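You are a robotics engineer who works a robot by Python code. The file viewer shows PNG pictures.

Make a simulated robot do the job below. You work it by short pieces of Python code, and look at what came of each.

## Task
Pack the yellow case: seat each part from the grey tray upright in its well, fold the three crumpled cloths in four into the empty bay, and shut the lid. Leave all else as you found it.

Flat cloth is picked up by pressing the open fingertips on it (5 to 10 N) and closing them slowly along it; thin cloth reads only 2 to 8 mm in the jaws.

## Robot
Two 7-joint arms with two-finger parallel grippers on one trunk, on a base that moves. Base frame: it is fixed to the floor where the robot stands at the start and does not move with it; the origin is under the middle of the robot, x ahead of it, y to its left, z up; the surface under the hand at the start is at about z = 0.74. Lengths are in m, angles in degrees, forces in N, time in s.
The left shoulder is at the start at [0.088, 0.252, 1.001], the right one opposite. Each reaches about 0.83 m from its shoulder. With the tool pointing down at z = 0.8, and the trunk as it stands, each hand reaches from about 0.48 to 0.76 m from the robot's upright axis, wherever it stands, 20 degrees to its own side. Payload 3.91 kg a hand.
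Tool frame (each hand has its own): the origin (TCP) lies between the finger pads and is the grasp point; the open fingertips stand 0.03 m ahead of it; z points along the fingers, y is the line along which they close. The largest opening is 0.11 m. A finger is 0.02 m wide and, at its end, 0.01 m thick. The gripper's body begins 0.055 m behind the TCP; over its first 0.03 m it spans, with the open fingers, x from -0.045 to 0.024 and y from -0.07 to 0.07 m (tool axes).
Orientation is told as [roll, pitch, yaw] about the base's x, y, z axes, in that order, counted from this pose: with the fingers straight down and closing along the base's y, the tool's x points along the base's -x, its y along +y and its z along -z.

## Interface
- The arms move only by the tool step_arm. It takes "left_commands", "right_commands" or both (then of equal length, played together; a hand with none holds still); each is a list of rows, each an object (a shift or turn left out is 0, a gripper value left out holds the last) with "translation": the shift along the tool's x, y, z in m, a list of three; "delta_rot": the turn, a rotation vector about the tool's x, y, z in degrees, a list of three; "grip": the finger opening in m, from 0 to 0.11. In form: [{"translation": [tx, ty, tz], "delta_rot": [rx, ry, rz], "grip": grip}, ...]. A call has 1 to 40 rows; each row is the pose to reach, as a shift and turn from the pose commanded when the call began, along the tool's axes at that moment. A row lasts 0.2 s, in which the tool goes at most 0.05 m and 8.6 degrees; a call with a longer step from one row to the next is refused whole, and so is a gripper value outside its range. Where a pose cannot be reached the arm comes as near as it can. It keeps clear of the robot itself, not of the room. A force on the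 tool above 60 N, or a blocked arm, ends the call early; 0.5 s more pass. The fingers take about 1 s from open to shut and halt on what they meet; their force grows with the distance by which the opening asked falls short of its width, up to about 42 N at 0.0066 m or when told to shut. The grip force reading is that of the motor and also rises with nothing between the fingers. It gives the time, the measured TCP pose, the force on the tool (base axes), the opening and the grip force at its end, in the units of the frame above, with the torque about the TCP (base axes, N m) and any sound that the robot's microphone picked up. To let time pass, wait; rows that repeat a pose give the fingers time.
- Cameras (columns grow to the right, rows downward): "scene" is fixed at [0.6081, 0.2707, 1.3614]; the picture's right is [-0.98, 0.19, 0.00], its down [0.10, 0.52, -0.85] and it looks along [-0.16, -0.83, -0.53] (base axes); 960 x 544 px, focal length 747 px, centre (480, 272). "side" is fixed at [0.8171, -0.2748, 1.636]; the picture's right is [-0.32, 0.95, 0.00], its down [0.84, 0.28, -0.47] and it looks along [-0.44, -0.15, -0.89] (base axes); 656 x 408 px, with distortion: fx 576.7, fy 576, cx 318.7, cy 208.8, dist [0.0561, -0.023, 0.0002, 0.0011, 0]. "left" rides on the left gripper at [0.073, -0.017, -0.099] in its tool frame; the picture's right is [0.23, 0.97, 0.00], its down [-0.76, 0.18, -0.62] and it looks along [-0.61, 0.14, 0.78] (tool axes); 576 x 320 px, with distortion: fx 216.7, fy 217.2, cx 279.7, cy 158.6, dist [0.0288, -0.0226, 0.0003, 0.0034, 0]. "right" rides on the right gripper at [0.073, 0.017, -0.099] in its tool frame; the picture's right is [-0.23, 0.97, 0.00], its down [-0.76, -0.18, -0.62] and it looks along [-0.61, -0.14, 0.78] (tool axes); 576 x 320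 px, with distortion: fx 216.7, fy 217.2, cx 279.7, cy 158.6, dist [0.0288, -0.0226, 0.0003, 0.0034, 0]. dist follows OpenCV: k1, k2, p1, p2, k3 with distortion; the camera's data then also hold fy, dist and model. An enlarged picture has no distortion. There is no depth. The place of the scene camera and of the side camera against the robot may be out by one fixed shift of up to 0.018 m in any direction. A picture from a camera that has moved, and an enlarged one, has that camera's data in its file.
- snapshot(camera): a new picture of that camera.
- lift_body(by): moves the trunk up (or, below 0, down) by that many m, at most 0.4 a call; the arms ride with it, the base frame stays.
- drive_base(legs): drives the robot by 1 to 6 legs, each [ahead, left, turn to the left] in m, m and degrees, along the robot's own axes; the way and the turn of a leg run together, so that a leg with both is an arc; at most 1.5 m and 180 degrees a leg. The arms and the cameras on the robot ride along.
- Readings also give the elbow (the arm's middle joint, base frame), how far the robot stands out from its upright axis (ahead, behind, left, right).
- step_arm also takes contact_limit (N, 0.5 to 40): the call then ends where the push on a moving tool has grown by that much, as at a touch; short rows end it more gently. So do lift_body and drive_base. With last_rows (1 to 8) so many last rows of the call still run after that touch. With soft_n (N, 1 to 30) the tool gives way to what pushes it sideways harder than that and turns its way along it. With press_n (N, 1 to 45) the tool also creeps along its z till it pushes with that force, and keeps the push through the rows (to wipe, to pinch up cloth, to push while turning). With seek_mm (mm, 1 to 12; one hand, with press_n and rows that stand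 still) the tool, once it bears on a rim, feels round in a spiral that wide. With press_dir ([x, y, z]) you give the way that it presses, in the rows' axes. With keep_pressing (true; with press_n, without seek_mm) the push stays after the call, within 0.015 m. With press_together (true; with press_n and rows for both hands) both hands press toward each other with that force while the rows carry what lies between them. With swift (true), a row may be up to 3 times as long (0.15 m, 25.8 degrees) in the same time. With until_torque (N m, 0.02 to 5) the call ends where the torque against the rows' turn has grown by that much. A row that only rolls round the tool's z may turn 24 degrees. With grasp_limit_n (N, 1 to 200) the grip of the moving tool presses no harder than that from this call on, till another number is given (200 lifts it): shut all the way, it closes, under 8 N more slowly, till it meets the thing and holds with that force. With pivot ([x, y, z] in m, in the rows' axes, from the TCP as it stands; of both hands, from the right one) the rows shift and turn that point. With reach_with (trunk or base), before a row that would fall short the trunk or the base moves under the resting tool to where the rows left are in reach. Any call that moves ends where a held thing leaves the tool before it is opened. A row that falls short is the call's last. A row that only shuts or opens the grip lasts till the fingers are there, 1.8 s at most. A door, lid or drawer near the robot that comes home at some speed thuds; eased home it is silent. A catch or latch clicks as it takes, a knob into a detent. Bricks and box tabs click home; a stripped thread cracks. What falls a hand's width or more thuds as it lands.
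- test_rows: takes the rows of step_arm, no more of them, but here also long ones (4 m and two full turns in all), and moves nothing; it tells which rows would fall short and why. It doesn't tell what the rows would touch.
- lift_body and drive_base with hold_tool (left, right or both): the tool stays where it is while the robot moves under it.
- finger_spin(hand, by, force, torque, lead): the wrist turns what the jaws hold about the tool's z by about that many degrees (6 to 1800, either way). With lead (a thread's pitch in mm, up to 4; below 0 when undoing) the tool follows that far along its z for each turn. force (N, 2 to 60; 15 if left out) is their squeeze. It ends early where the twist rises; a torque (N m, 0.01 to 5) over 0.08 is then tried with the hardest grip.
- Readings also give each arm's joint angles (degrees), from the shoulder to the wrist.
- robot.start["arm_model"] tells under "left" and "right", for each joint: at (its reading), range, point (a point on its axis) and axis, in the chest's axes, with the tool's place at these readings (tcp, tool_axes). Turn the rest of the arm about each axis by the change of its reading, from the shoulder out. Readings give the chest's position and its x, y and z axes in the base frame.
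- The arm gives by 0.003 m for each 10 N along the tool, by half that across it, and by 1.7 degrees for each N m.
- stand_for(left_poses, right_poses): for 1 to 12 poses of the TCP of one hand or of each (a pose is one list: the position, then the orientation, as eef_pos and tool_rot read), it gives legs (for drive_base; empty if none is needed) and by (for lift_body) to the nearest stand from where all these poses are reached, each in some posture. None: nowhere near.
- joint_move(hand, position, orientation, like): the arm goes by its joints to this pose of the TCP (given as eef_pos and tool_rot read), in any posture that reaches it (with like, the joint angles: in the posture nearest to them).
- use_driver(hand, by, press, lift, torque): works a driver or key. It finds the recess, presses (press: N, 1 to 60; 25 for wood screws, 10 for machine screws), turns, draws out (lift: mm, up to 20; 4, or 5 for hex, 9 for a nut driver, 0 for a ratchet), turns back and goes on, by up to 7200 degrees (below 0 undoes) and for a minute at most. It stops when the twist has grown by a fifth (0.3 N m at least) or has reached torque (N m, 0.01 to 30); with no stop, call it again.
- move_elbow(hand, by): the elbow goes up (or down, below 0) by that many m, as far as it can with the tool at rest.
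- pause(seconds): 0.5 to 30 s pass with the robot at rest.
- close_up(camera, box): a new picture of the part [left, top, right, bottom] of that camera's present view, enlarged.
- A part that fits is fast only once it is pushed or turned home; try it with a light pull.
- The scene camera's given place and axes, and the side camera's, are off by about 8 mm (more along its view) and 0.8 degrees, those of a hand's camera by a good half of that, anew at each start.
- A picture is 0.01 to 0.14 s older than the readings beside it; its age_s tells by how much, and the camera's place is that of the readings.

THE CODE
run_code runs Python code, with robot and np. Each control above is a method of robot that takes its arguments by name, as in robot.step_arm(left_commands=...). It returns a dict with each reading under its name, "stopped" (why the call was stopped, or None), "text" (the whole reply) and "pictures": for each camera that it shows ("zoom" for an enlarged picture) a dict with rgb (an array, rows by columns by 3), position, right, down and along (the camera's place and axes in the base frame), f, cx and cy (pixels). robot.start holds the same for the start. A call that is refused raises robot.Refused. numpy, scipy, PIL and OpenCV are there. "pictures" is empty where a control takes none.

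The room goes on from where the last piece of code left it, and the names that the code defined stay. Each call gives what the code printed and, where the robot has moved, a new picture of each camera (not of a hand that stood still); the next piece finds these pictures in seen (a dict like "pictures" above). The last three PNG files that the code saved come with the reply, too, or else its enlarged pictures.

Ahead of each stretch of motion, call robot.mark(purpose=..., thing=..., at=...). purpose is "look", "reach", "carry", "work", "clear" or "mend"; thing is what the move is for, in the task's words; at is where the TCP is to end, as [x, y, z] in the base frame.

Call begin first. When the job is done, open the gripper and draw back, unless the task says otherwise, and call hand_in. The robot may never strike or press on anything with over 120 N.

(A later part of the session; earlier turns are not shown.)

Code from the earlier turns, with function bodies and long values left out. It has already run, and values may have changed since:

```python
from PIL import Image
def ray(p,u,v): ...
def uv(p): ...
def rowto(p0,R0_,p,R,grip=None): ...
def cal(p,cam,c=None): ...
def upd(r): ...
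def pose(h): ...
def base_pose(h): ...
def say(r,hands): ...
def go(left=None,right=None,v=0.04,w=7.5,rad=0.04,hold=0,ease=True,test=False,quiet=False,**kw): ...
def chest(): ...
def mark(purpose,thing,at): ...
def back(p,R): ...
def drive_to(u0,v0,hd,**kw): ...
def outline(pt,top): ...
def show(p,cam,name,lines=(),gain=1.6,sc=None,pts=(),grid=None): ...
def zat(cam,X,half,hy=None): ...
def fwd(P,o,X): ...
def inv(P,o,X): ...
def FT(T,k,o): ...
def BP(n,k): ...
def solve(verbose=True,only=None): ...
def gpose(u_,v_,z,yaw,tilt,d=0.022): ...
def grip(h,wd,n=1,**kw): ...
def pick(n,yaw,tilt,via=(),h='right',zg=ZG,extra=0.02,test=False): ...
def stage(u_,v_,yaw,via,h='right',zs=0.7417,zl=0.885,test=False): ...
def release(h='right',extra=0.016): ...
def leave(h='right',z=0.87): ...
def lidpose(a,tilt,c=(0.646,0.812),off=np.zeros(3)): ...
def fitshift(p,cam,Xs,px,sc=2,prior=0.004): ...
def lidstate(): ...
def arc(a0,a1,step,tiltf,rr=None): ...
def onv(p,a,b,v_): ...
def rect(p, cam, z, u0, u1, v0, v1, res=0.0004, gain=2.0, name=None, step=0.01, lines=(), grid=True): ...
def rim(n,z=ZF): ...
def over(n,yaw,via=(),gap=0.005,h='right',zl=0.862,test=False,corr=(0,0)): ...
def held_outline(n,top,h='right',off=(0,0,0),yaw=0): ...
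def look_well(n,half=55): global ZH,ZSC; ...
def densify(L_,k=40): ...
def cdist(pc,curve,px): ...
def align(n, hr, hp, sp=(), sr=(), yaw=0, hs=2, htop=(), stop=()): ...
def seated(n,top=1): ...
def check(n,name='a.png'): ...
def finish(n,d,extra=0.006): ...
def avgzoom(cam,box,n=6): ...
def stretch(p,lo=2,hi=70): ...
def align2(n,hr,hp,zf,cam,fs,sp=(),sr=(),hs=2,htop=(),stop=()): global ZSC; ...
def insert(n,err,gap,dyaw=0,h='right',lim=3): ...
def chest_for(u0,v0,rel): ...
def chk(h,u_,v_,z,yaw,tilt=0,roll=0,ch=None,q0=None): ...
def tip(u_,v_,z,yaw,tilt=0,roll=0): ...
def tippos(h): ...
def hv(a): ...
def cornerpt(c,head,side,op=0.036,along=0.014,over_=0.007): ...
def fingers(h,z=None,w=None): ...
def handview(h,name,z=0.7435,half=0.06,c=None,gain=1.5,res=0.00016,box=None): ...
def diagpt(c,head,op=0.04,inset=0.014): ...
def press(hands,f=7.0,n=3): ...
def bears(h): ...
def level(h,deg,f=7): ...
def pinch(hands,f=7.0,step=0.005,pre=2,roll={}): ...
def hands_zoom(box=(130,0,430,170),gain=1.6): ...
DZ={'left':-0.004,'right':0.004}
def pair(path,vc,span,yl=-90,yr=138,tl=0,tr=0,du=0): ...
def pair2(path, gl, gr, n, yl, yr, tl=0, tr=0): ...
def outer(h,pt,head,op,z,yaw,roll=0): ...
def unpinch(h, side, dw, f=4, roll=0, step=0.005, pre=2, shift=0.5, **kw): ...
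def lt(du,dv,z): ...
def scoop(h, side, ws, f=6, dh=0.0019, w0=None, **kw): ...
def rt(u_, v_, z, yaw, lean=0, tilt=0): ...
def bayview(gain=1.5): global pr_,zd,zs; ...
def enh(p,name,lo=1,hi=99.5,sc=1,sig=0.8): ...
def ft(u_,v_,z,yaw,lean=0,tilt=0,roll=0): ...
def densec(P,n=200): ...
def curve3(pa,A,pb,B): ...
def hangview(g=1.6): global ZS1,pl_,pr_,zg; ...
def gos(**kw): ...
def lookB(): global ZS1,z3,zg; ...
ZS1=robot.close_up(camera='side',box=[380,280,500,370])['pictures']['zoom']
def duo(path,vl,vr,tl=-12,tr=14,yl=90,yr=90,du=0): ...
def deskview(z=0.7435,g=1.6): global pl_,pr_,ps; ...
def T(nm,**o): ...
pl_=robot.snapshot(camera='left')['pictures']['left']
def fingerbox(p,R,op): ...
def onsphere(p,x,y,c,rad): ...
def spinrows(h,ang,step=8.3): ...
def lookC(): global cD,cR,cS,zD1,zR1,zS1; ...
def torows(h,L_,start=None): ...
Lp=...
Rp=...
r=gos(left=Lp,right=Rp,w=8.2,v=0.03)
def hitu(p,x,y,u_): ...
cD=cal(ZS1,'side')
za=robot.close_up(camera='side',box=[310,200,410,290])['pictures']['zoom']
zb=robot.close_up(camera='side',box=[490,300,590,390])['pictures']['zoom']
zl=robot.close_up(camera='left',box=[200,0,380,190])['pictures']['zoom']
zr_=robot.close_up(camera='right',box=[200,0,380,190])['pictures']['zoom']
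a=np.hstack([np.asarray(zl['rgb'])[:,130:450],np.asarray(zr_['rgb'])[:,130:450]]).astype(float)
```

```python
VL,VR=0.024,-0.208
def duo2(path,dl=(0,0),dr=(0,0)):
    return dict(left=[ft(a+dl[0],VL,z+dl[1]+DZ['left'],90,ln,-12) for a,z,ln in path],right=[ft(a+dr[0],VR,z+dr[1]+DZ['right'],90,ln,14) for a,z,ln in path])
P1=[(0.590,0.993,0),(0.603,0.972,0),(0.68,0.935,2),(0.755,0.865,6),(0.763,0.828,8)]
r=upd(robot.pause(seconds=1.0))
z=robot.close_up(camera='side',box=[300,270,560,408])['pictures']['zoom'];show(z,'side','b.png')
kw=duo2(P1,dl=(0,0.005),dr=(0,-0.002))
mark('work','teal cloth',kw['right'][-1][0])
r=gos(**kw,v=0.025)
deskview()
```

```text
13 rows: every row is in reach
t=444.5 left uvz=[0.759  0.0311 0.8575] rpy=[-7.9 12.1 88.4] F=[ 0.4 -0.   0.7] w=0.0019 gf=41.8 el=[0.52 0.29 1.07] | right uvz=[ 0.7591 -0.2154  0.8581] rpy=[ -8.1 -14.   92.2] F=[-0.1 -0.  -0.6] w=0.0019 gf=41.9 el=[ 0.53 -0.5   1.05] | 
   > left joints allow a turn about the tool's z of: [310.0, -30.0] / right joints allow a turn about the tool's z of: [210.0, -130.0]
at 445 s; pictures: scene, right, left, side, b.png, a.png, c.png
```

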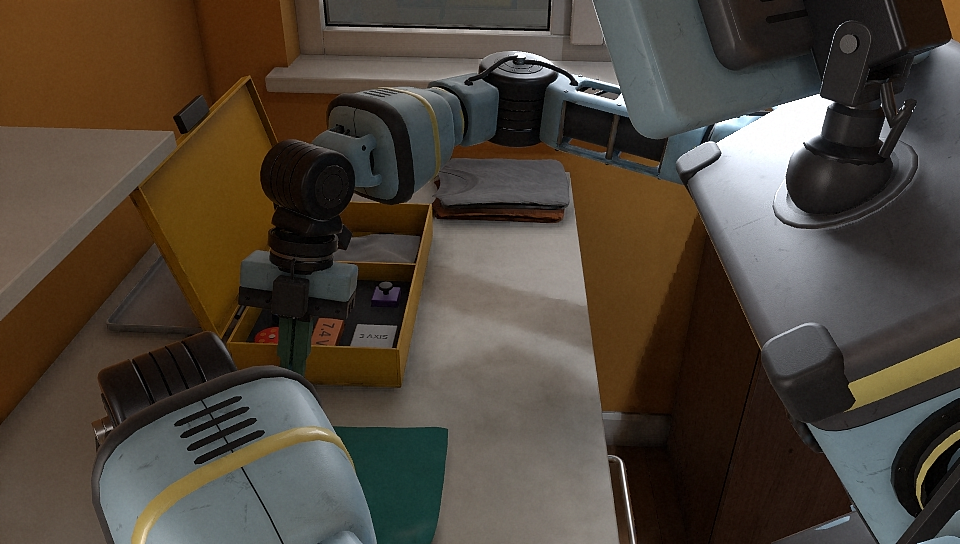

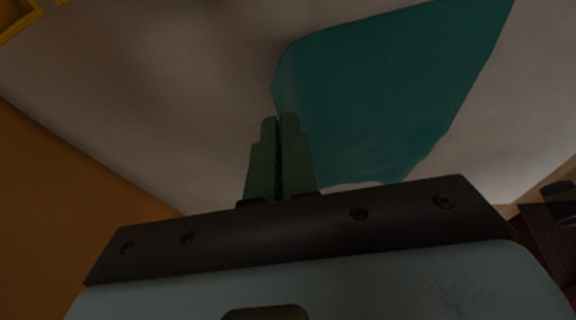

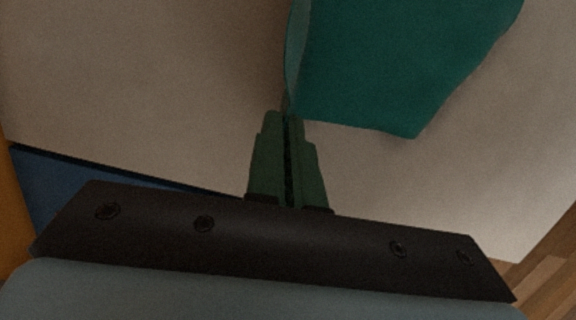

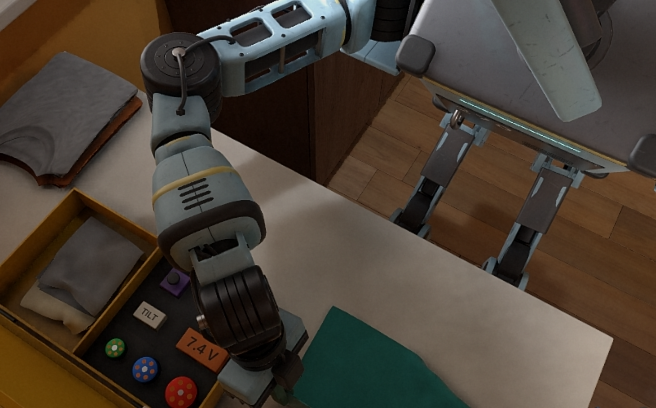

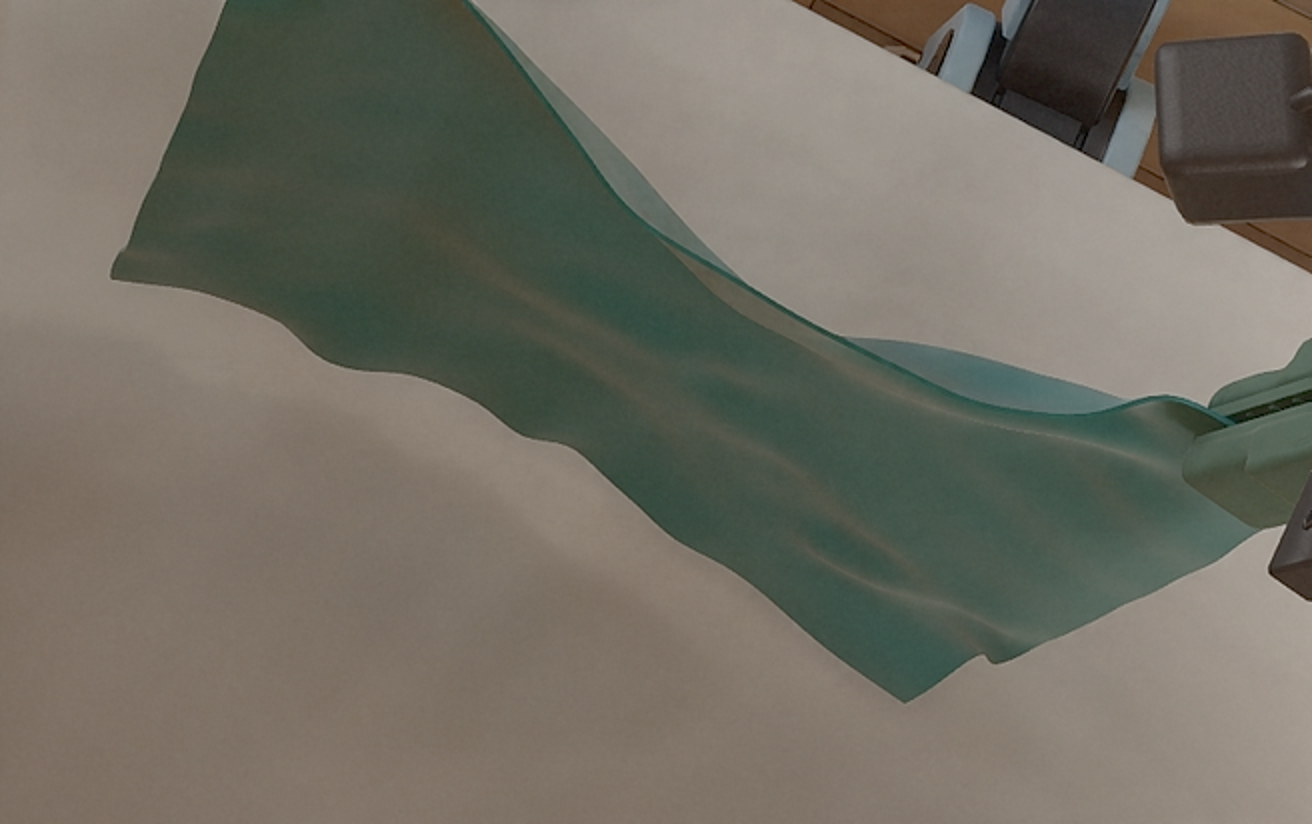

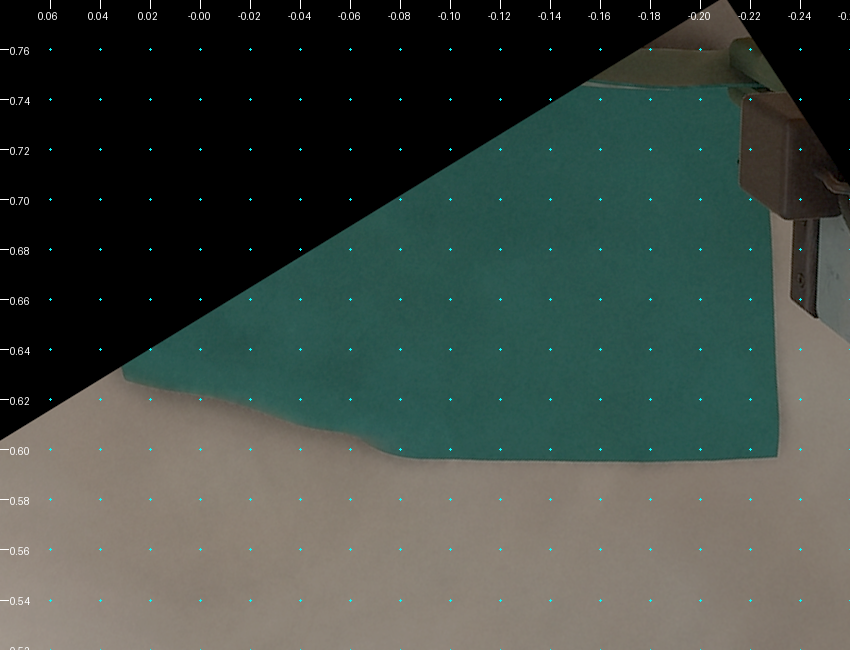

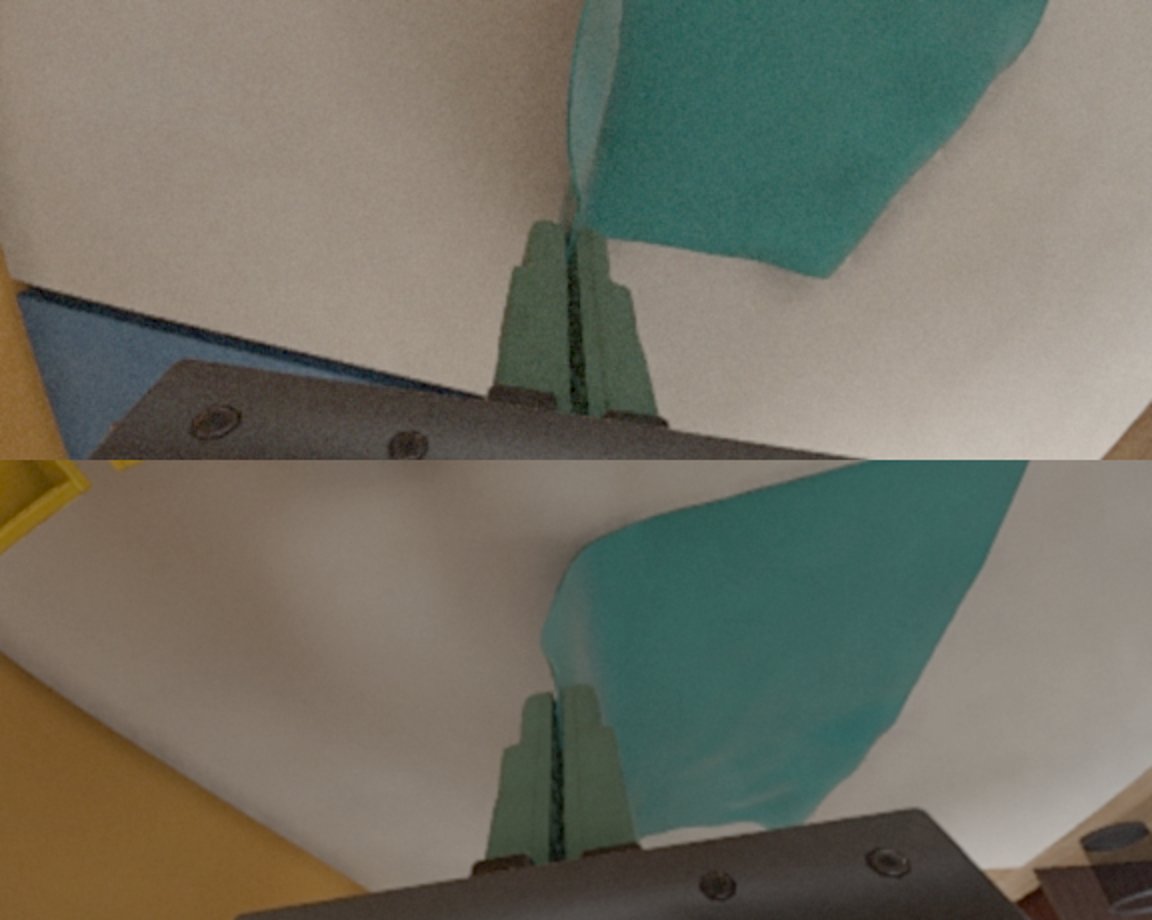

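```python
P2=[(0.70,0.92,3),(0.615,0.975,0),(0.565,0.992,0),(0.575,0.978,0),(0.62,0.973,0),(0.665,0.968,1)]
kw=duo2(P2,dl=(0,0.005),dr=(0,-0.002))
mark('mend','teal cloth',kw['right'][-1][0])
r=gos(**kw,v=[0.03,0.03,0.025,0.015,0.018,0.018],rad=0.015)
z=robot.close_up(camera='side',box=[300,270,560,408])['pictures']['zoom'];show(z,'side','b.png')
deskview()
```

```text
16 rows: every row is in reach
t=448.5 left uvz=[0.6638 0.029  0.9991] rpy=[-1.2 11.8 90. ] F=[0.6 0.  0.6] w=0.0019 gf=41.9 el=[0.48 0.32 1.13] | right uvz=[ 0.6635 -0.2148  0.9991] rpy=[ -1.2 -13.8  90. ] F=[-0.   0.1 -0.6] w=0.0019 gf=42.1 el=[ 0.5  -0.52  1.12] | 
   > left joints allow a turn about the tool's z of: [330.0, -30.0] / right joints allow a turn about the tool's z of: [210.0, -150.0]
at 449 s; pictures: scene, right, left, side, b.png, a.png, c.png
```

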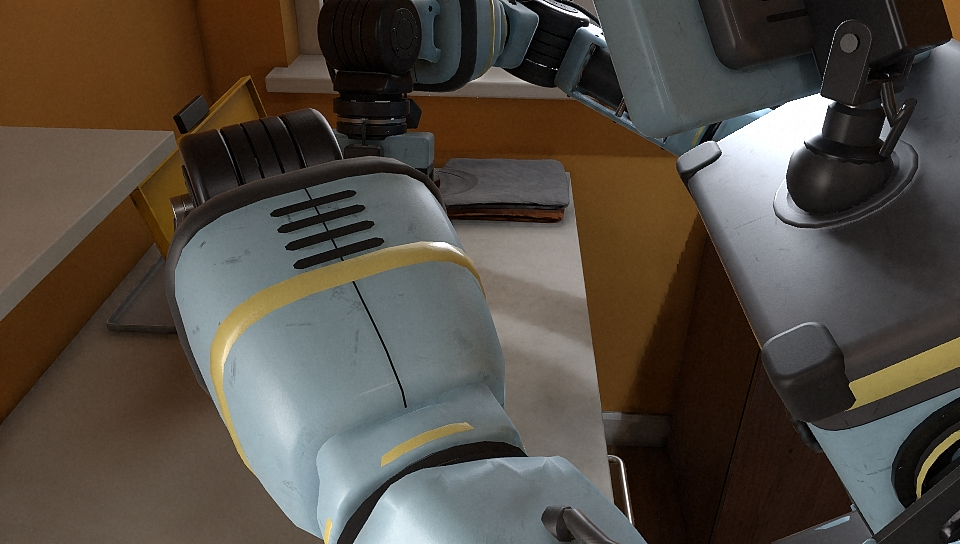

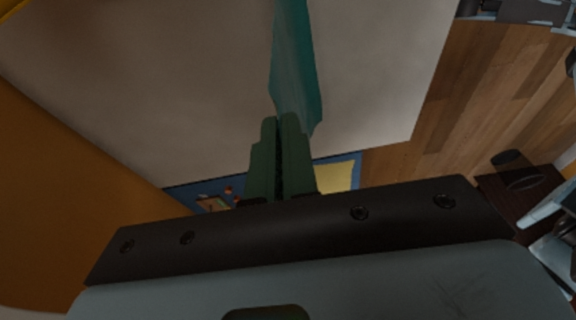

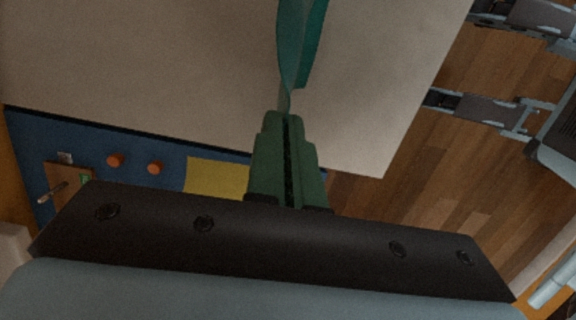

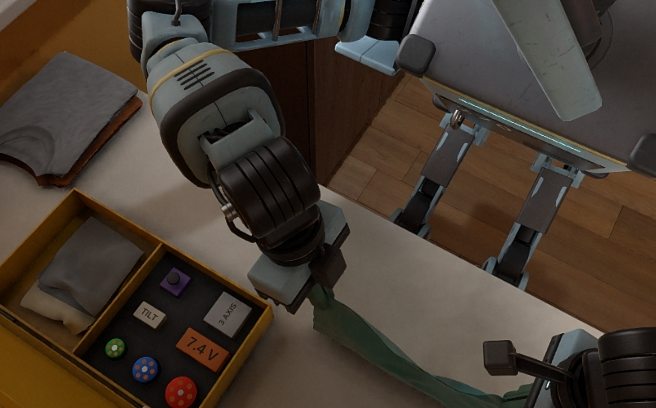

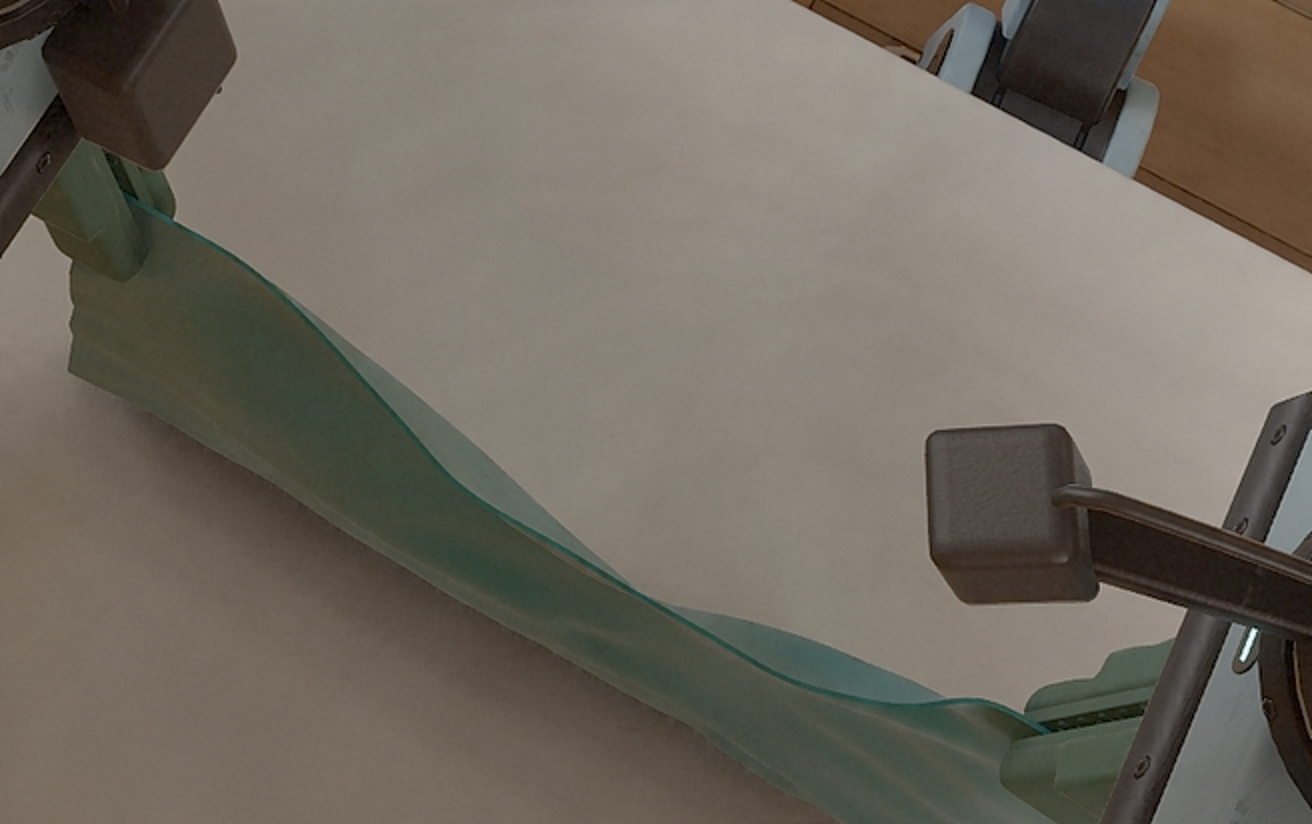

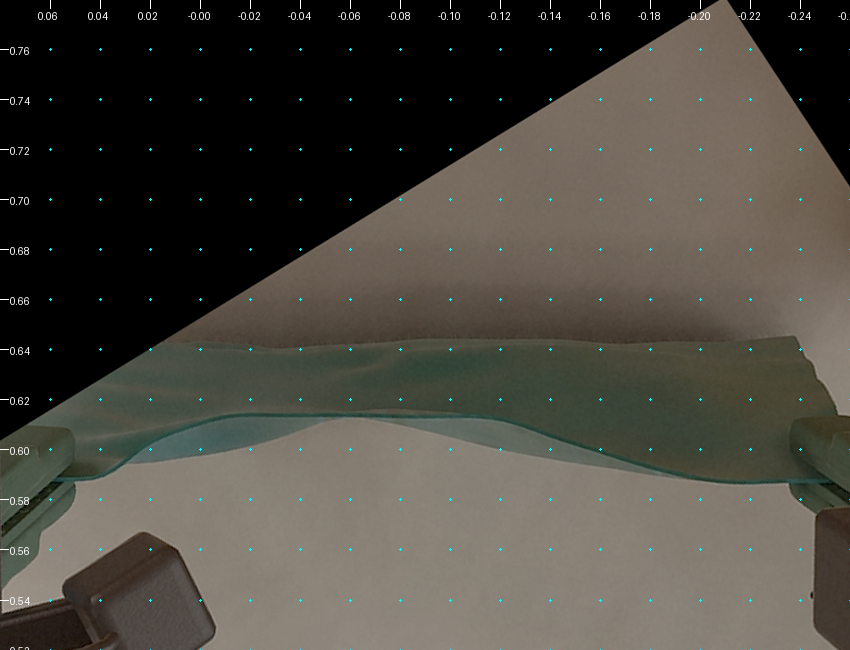

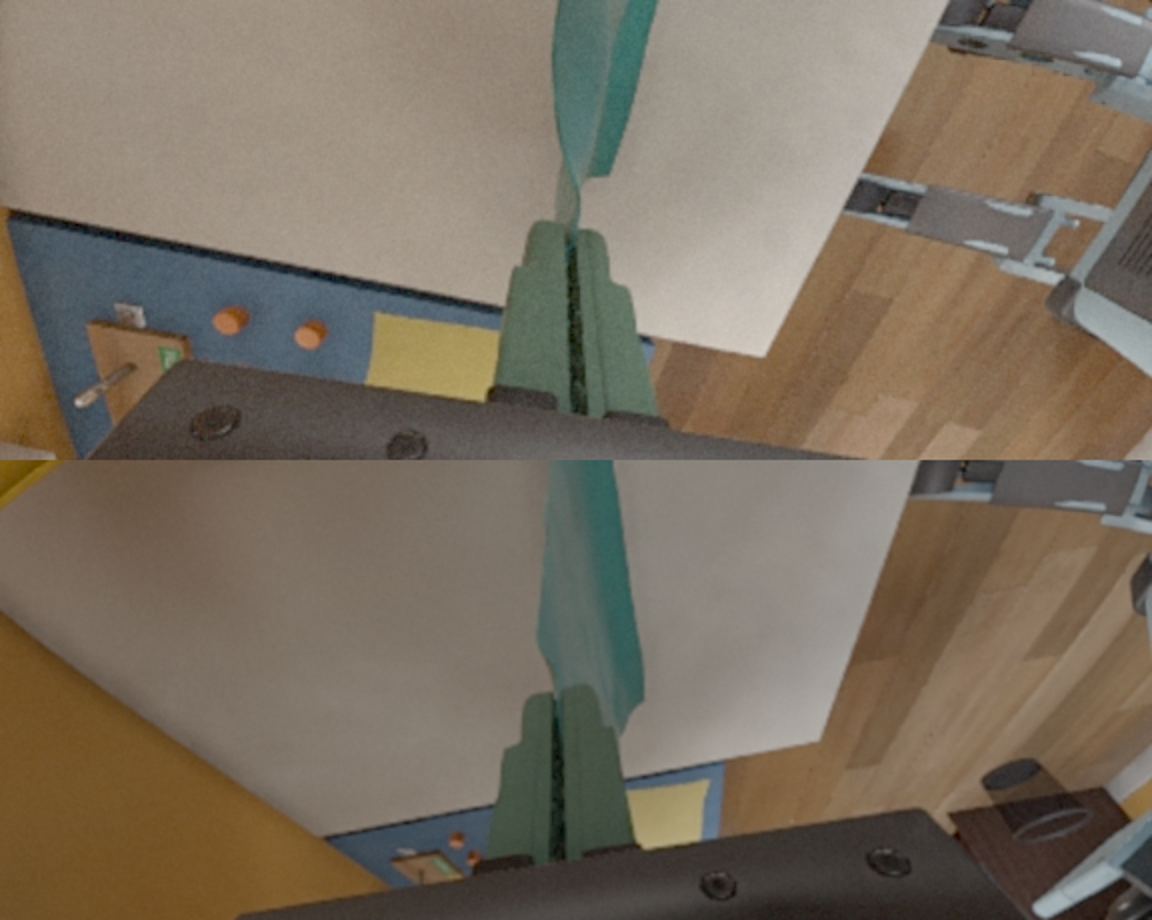

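```python
P3=[(0.705,0.935,2),(0.773,0.865,6),(0.781,0.828,8)]
kw=duo2(P3,dl=(0,0.005),dr=(0,-0.002))
mark('work','teal cloth',kw['right'][-1][0])
r=gos(**kw,v=0.025)
deskview()
rect(pl_,'left',0.7395,0.56,0.80,-0.12,0.10,res=0.0004,gain=1.8,name='b.png',step=0.02)
```

```text
9 rows: every row is in reach
t=451.3 left uvz=[0.7774 0.0302 0.857 ] rpy=[-8.  11.7 88.2] F=[ 0.5 -0.2  0.5] w=0.0019 gf=41.8 el=[0.53 0.28 1.06] | right uvz=[ 0.7774 -0.2147  0.8583] rpy=[ -8.3 -14.   91.8] F=[ 0.   0.  -0.6] w=0.0019 gf=41.8 el=[ 0.54 -0.49  1.05] | 
   > left joints allow a turn about the tool's z of: [310.0, -50.0] / right joints allow a turn about the tool's z of: [230.0, -130.0]
at 452 s; pictures: scene, right, left, side, a.png, c.png, b.png
```

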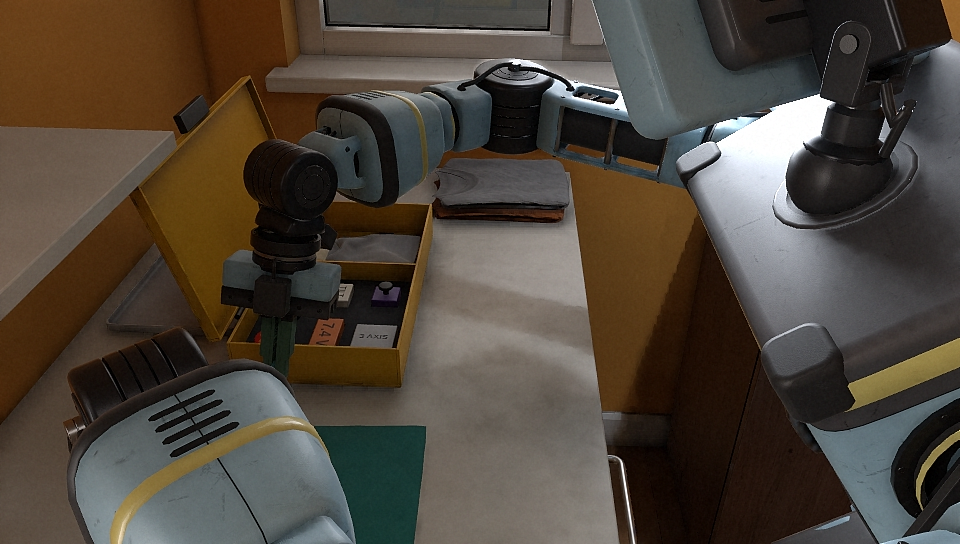

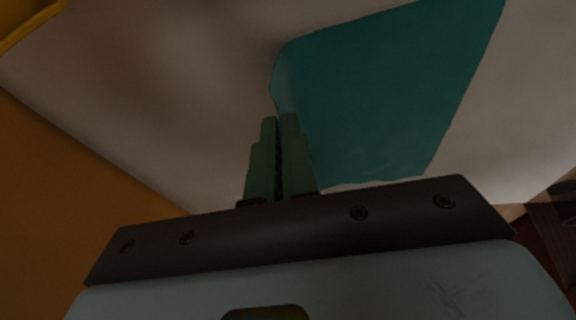

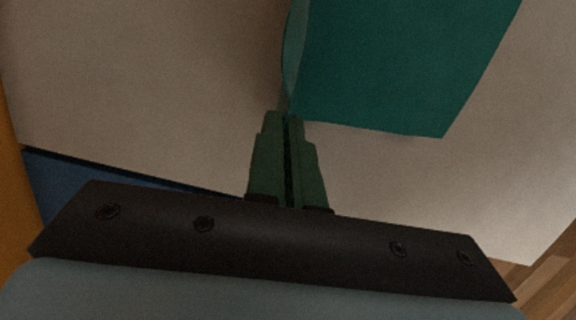

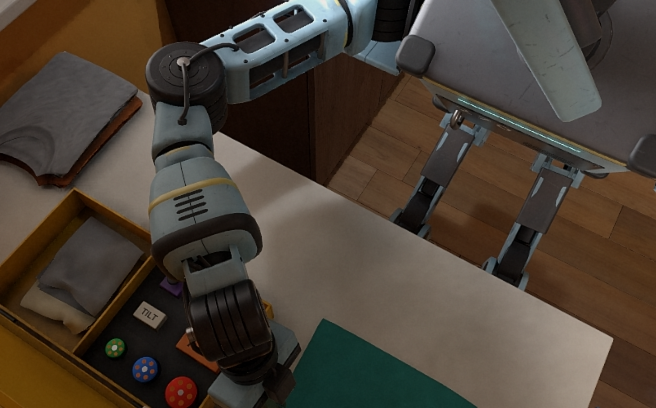

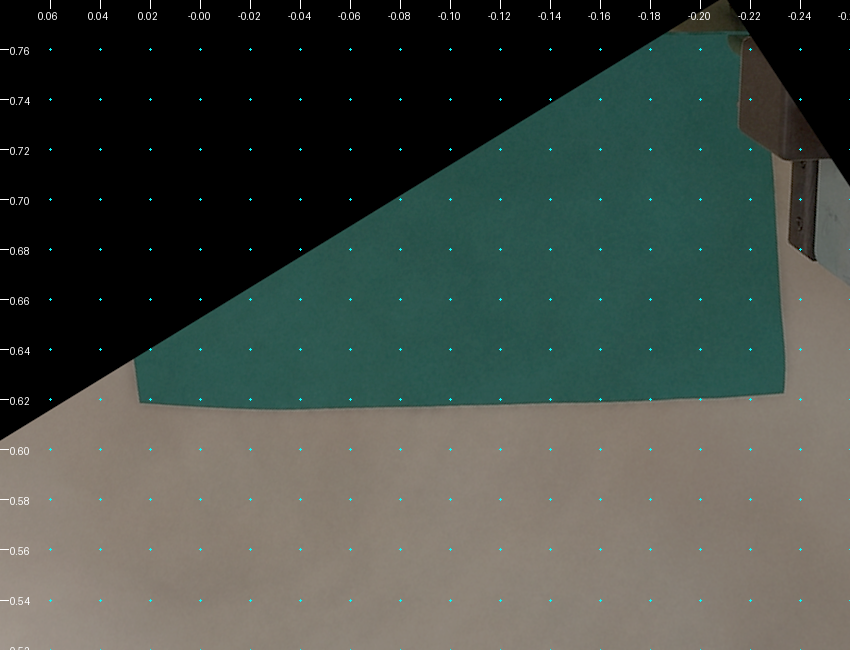

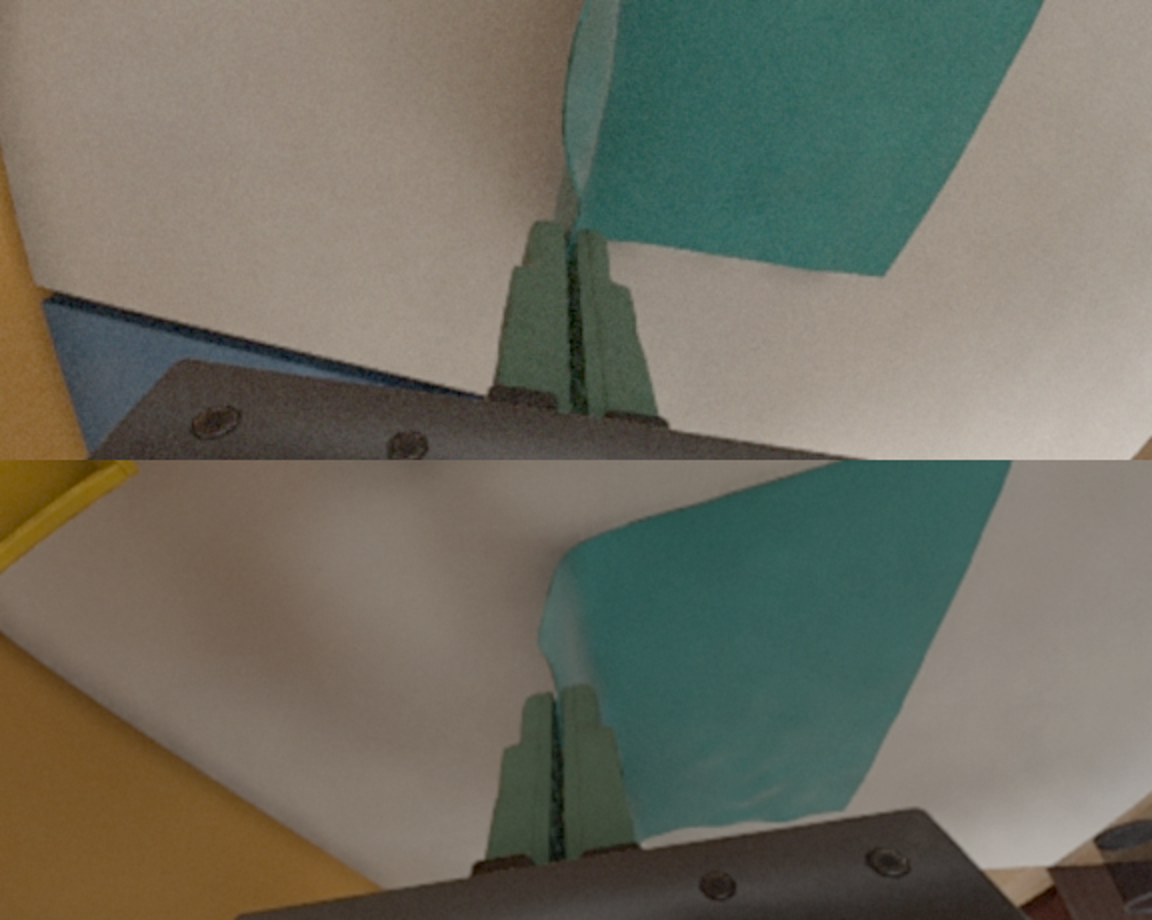

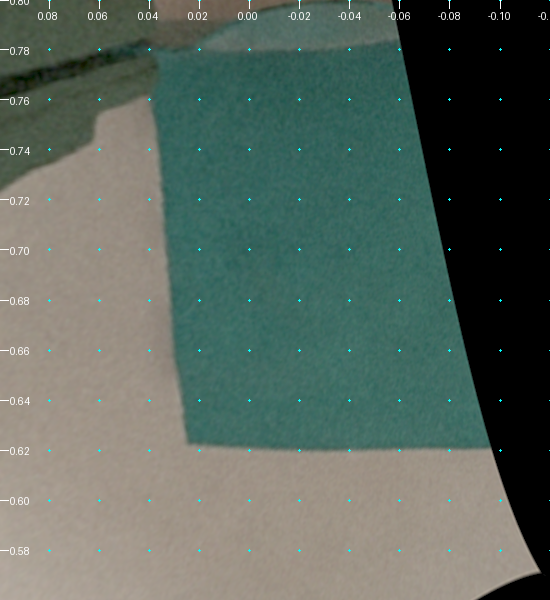

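```python
def duo3(path):
    # (u,z,lean,dv,du_left,du_right)
    return dict(left=[ft(a+dl,VL+dv,z+DZ['left'],90,ln,-12) for a,z,ln,dv,dl,dr in path],right=[ft(a+dr,VR+dv,z+DZ['right'],90,ln,14) for a,z,ln,dv,dl,dr in path])
P4=[(0.74,0.828,16,-0.003,-0.002,0.002),(0.69,0.805,24,-0.007,-0.004,0.004),(0.652,0.768,28,-0.011,-0.005,0.005),(0.646,0.7595,28,-0.012,-0.005,0.005)]
kw=duo3(P4)
mark('work','teal cloth',kw['right'][-1][0])
r=gos(**kw,v=0.022)
deskview()
rect(pl_,'left',0.741,0.56,0.80,-0.12,0.10,res=0.0004,gain=1.8,name='b.png',step=0.02)
```

```text
10 rows: every row is in reach
t=454.0 left uvz=[0.6273 0.0187 0.7814] rpy=[-28.5  10.7  84.4] F=[1.  0.2 1. ] w=0.0019 gf=41.9 el=[0.47 0.36 0.94] | right uvz=[ 0.6367 -0.2282  0.7893] rpy=[-28.8 -12.6  97. ] F=[ 0.  -0.1 -0.5] w=0.0019 gf=42.7 el=[ 0.49 -0.57  1.02] | 
   > left joints allow a turn about the tool's z of: [360.0, -50.0] / right joints allow a turn about the tool's z of: [230.0, -200.0]
at 454 s; pictures: scene, right, left, side, a.png, c.png, b.png
```

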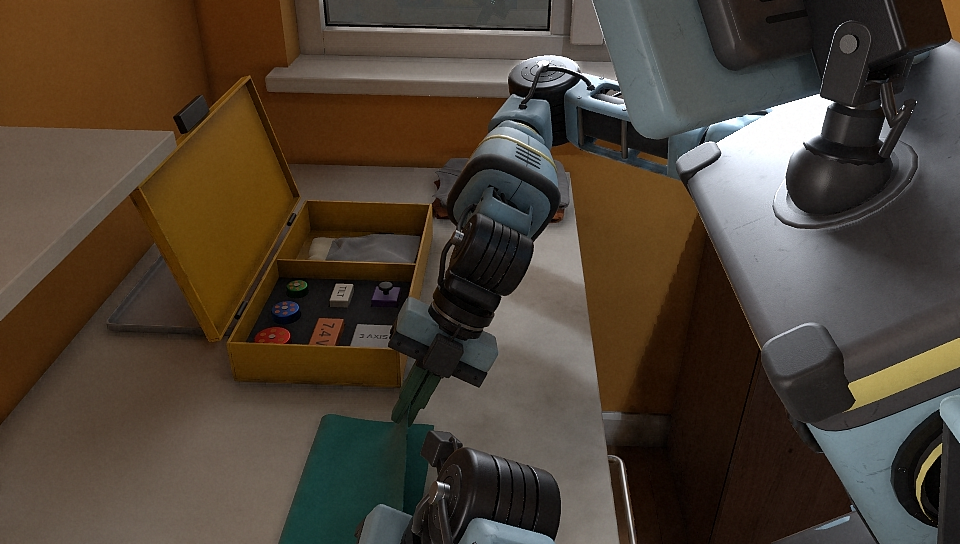

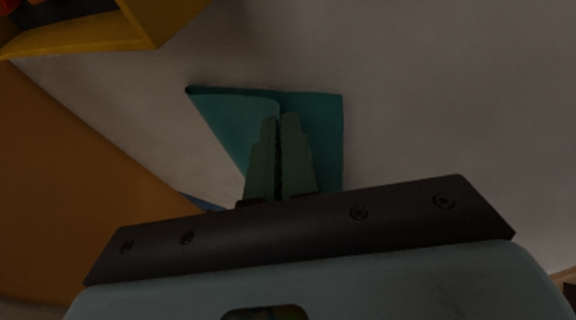

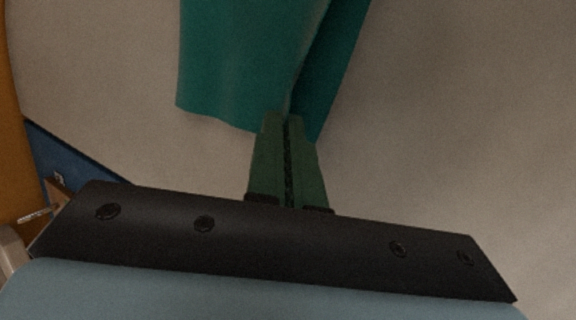

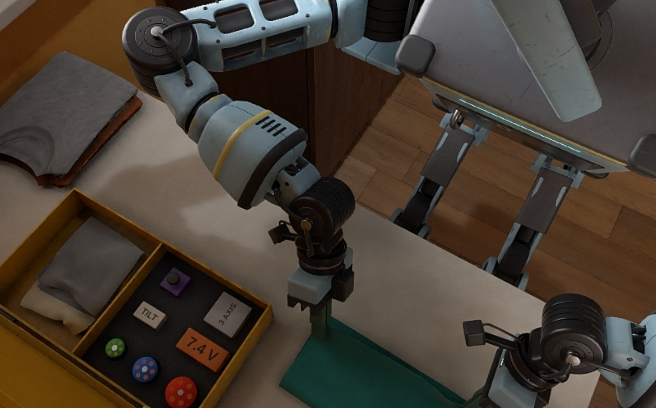

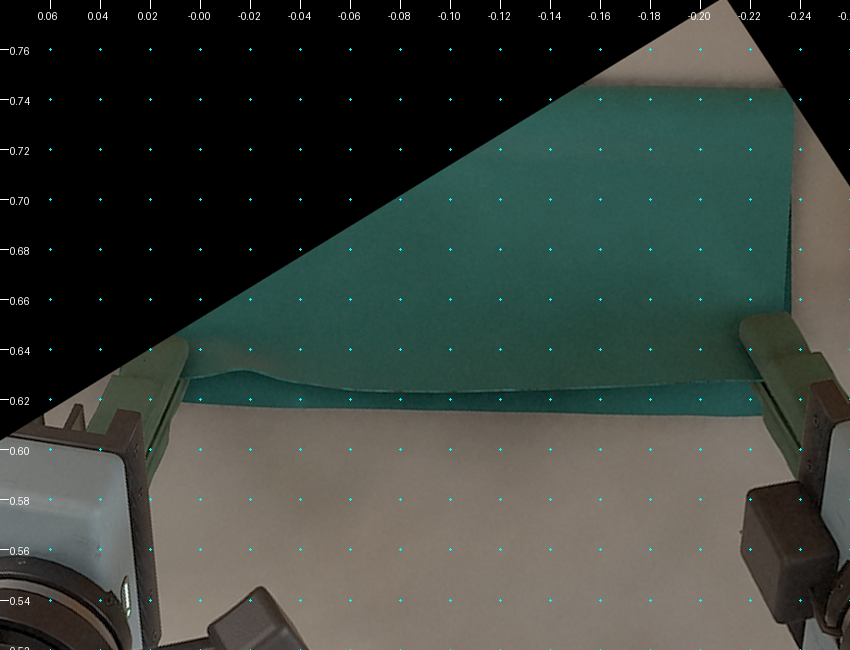

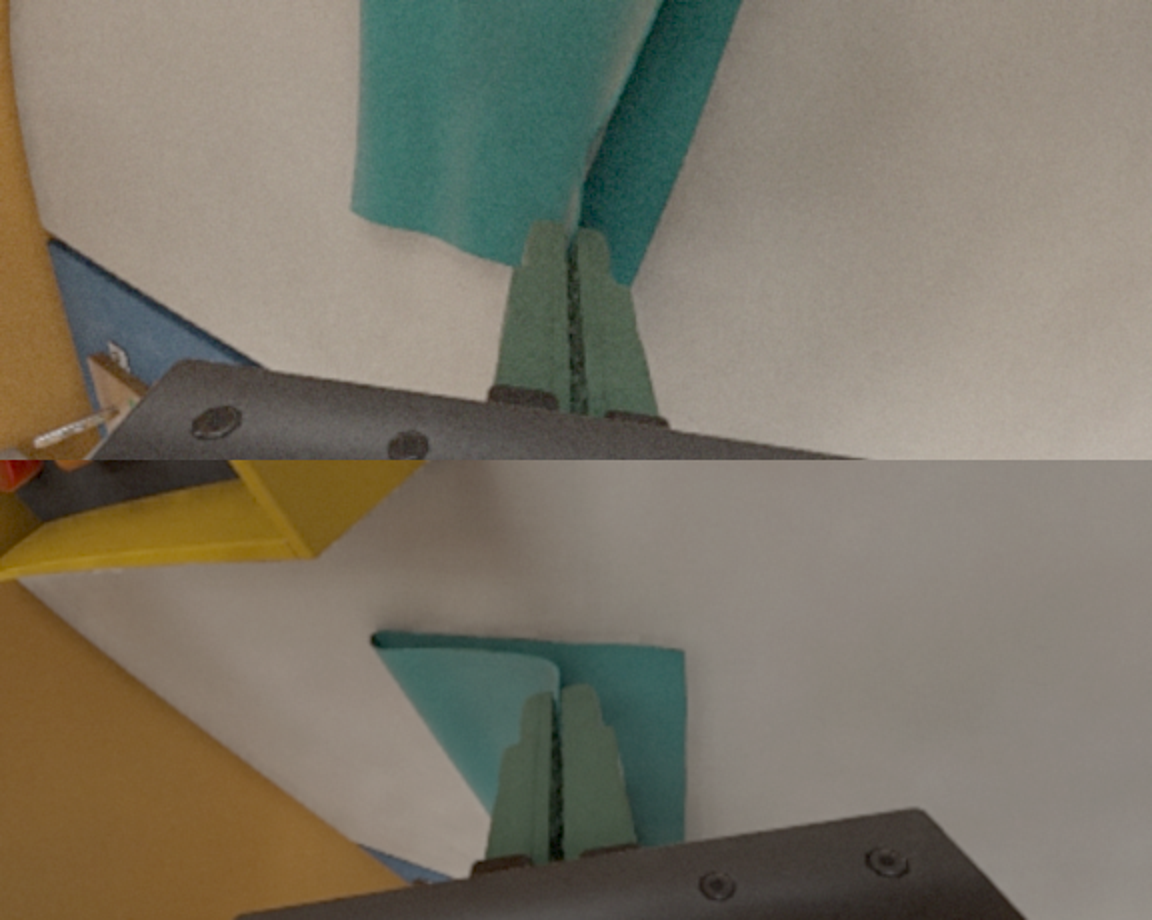

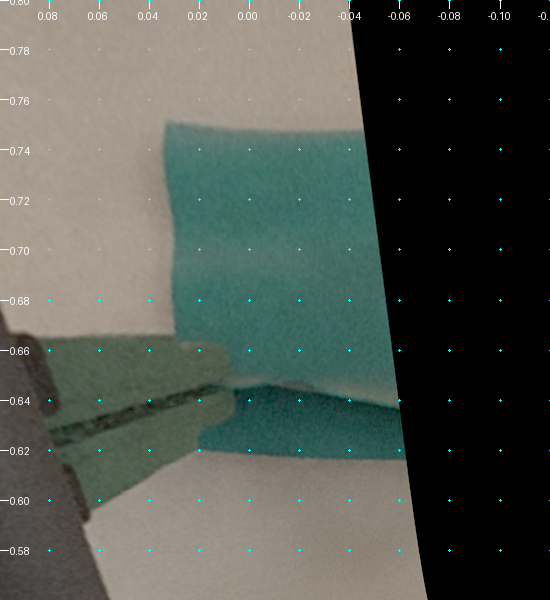

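```python
P5=[(0.625,0.758,24,-0.012,-0.003,0.002),(0.600,0.758,16,-0.012,-0.002,0.0),(0.590,0.787,8,-0.012,0,0)]
kw=duo3(P5)
mark('clear','teal cloth',kw['right'][-1][0])
r=upd(robot.step_arm(left_commands=[{'grip':0.016}],right_commands=[{'grip':0.016}]))
r=gos(**kw,v=0.018,rad=0.012)
deskview()
rect(pl_,'left',0.741,0.56,0.80,-0.12,0.10,res=0.0004,gain=1.8,name='b.png',step=0.02)
```

```text
6 rows: every row is in reach
t=456.2 left uvz=[0.5857 0.0179 0.812 ] rpy=[-8.5 12.1 88.2] F=[ 0.7 -0.   0.4] w=0.0160 gf=0.2 el=[0.48 0.35 0.96] | right uvz=[ 0.5857 -0.2266  0.8203] rpy=[ -8.2 -14.   91.9] F=[ 0.1 -0.2 -0.8] w=0.0160 gf=0.1 el=[ 0.49 -0.57  1.05] | 
   > left joints allow a turn about the tool's z of: [340.0, 0.0] / right joints allow a turn about the tool's z of: [180.0, -160.0]
at 456 s; pictures: scene, right, left, side, a.png, c.png, b.png
```

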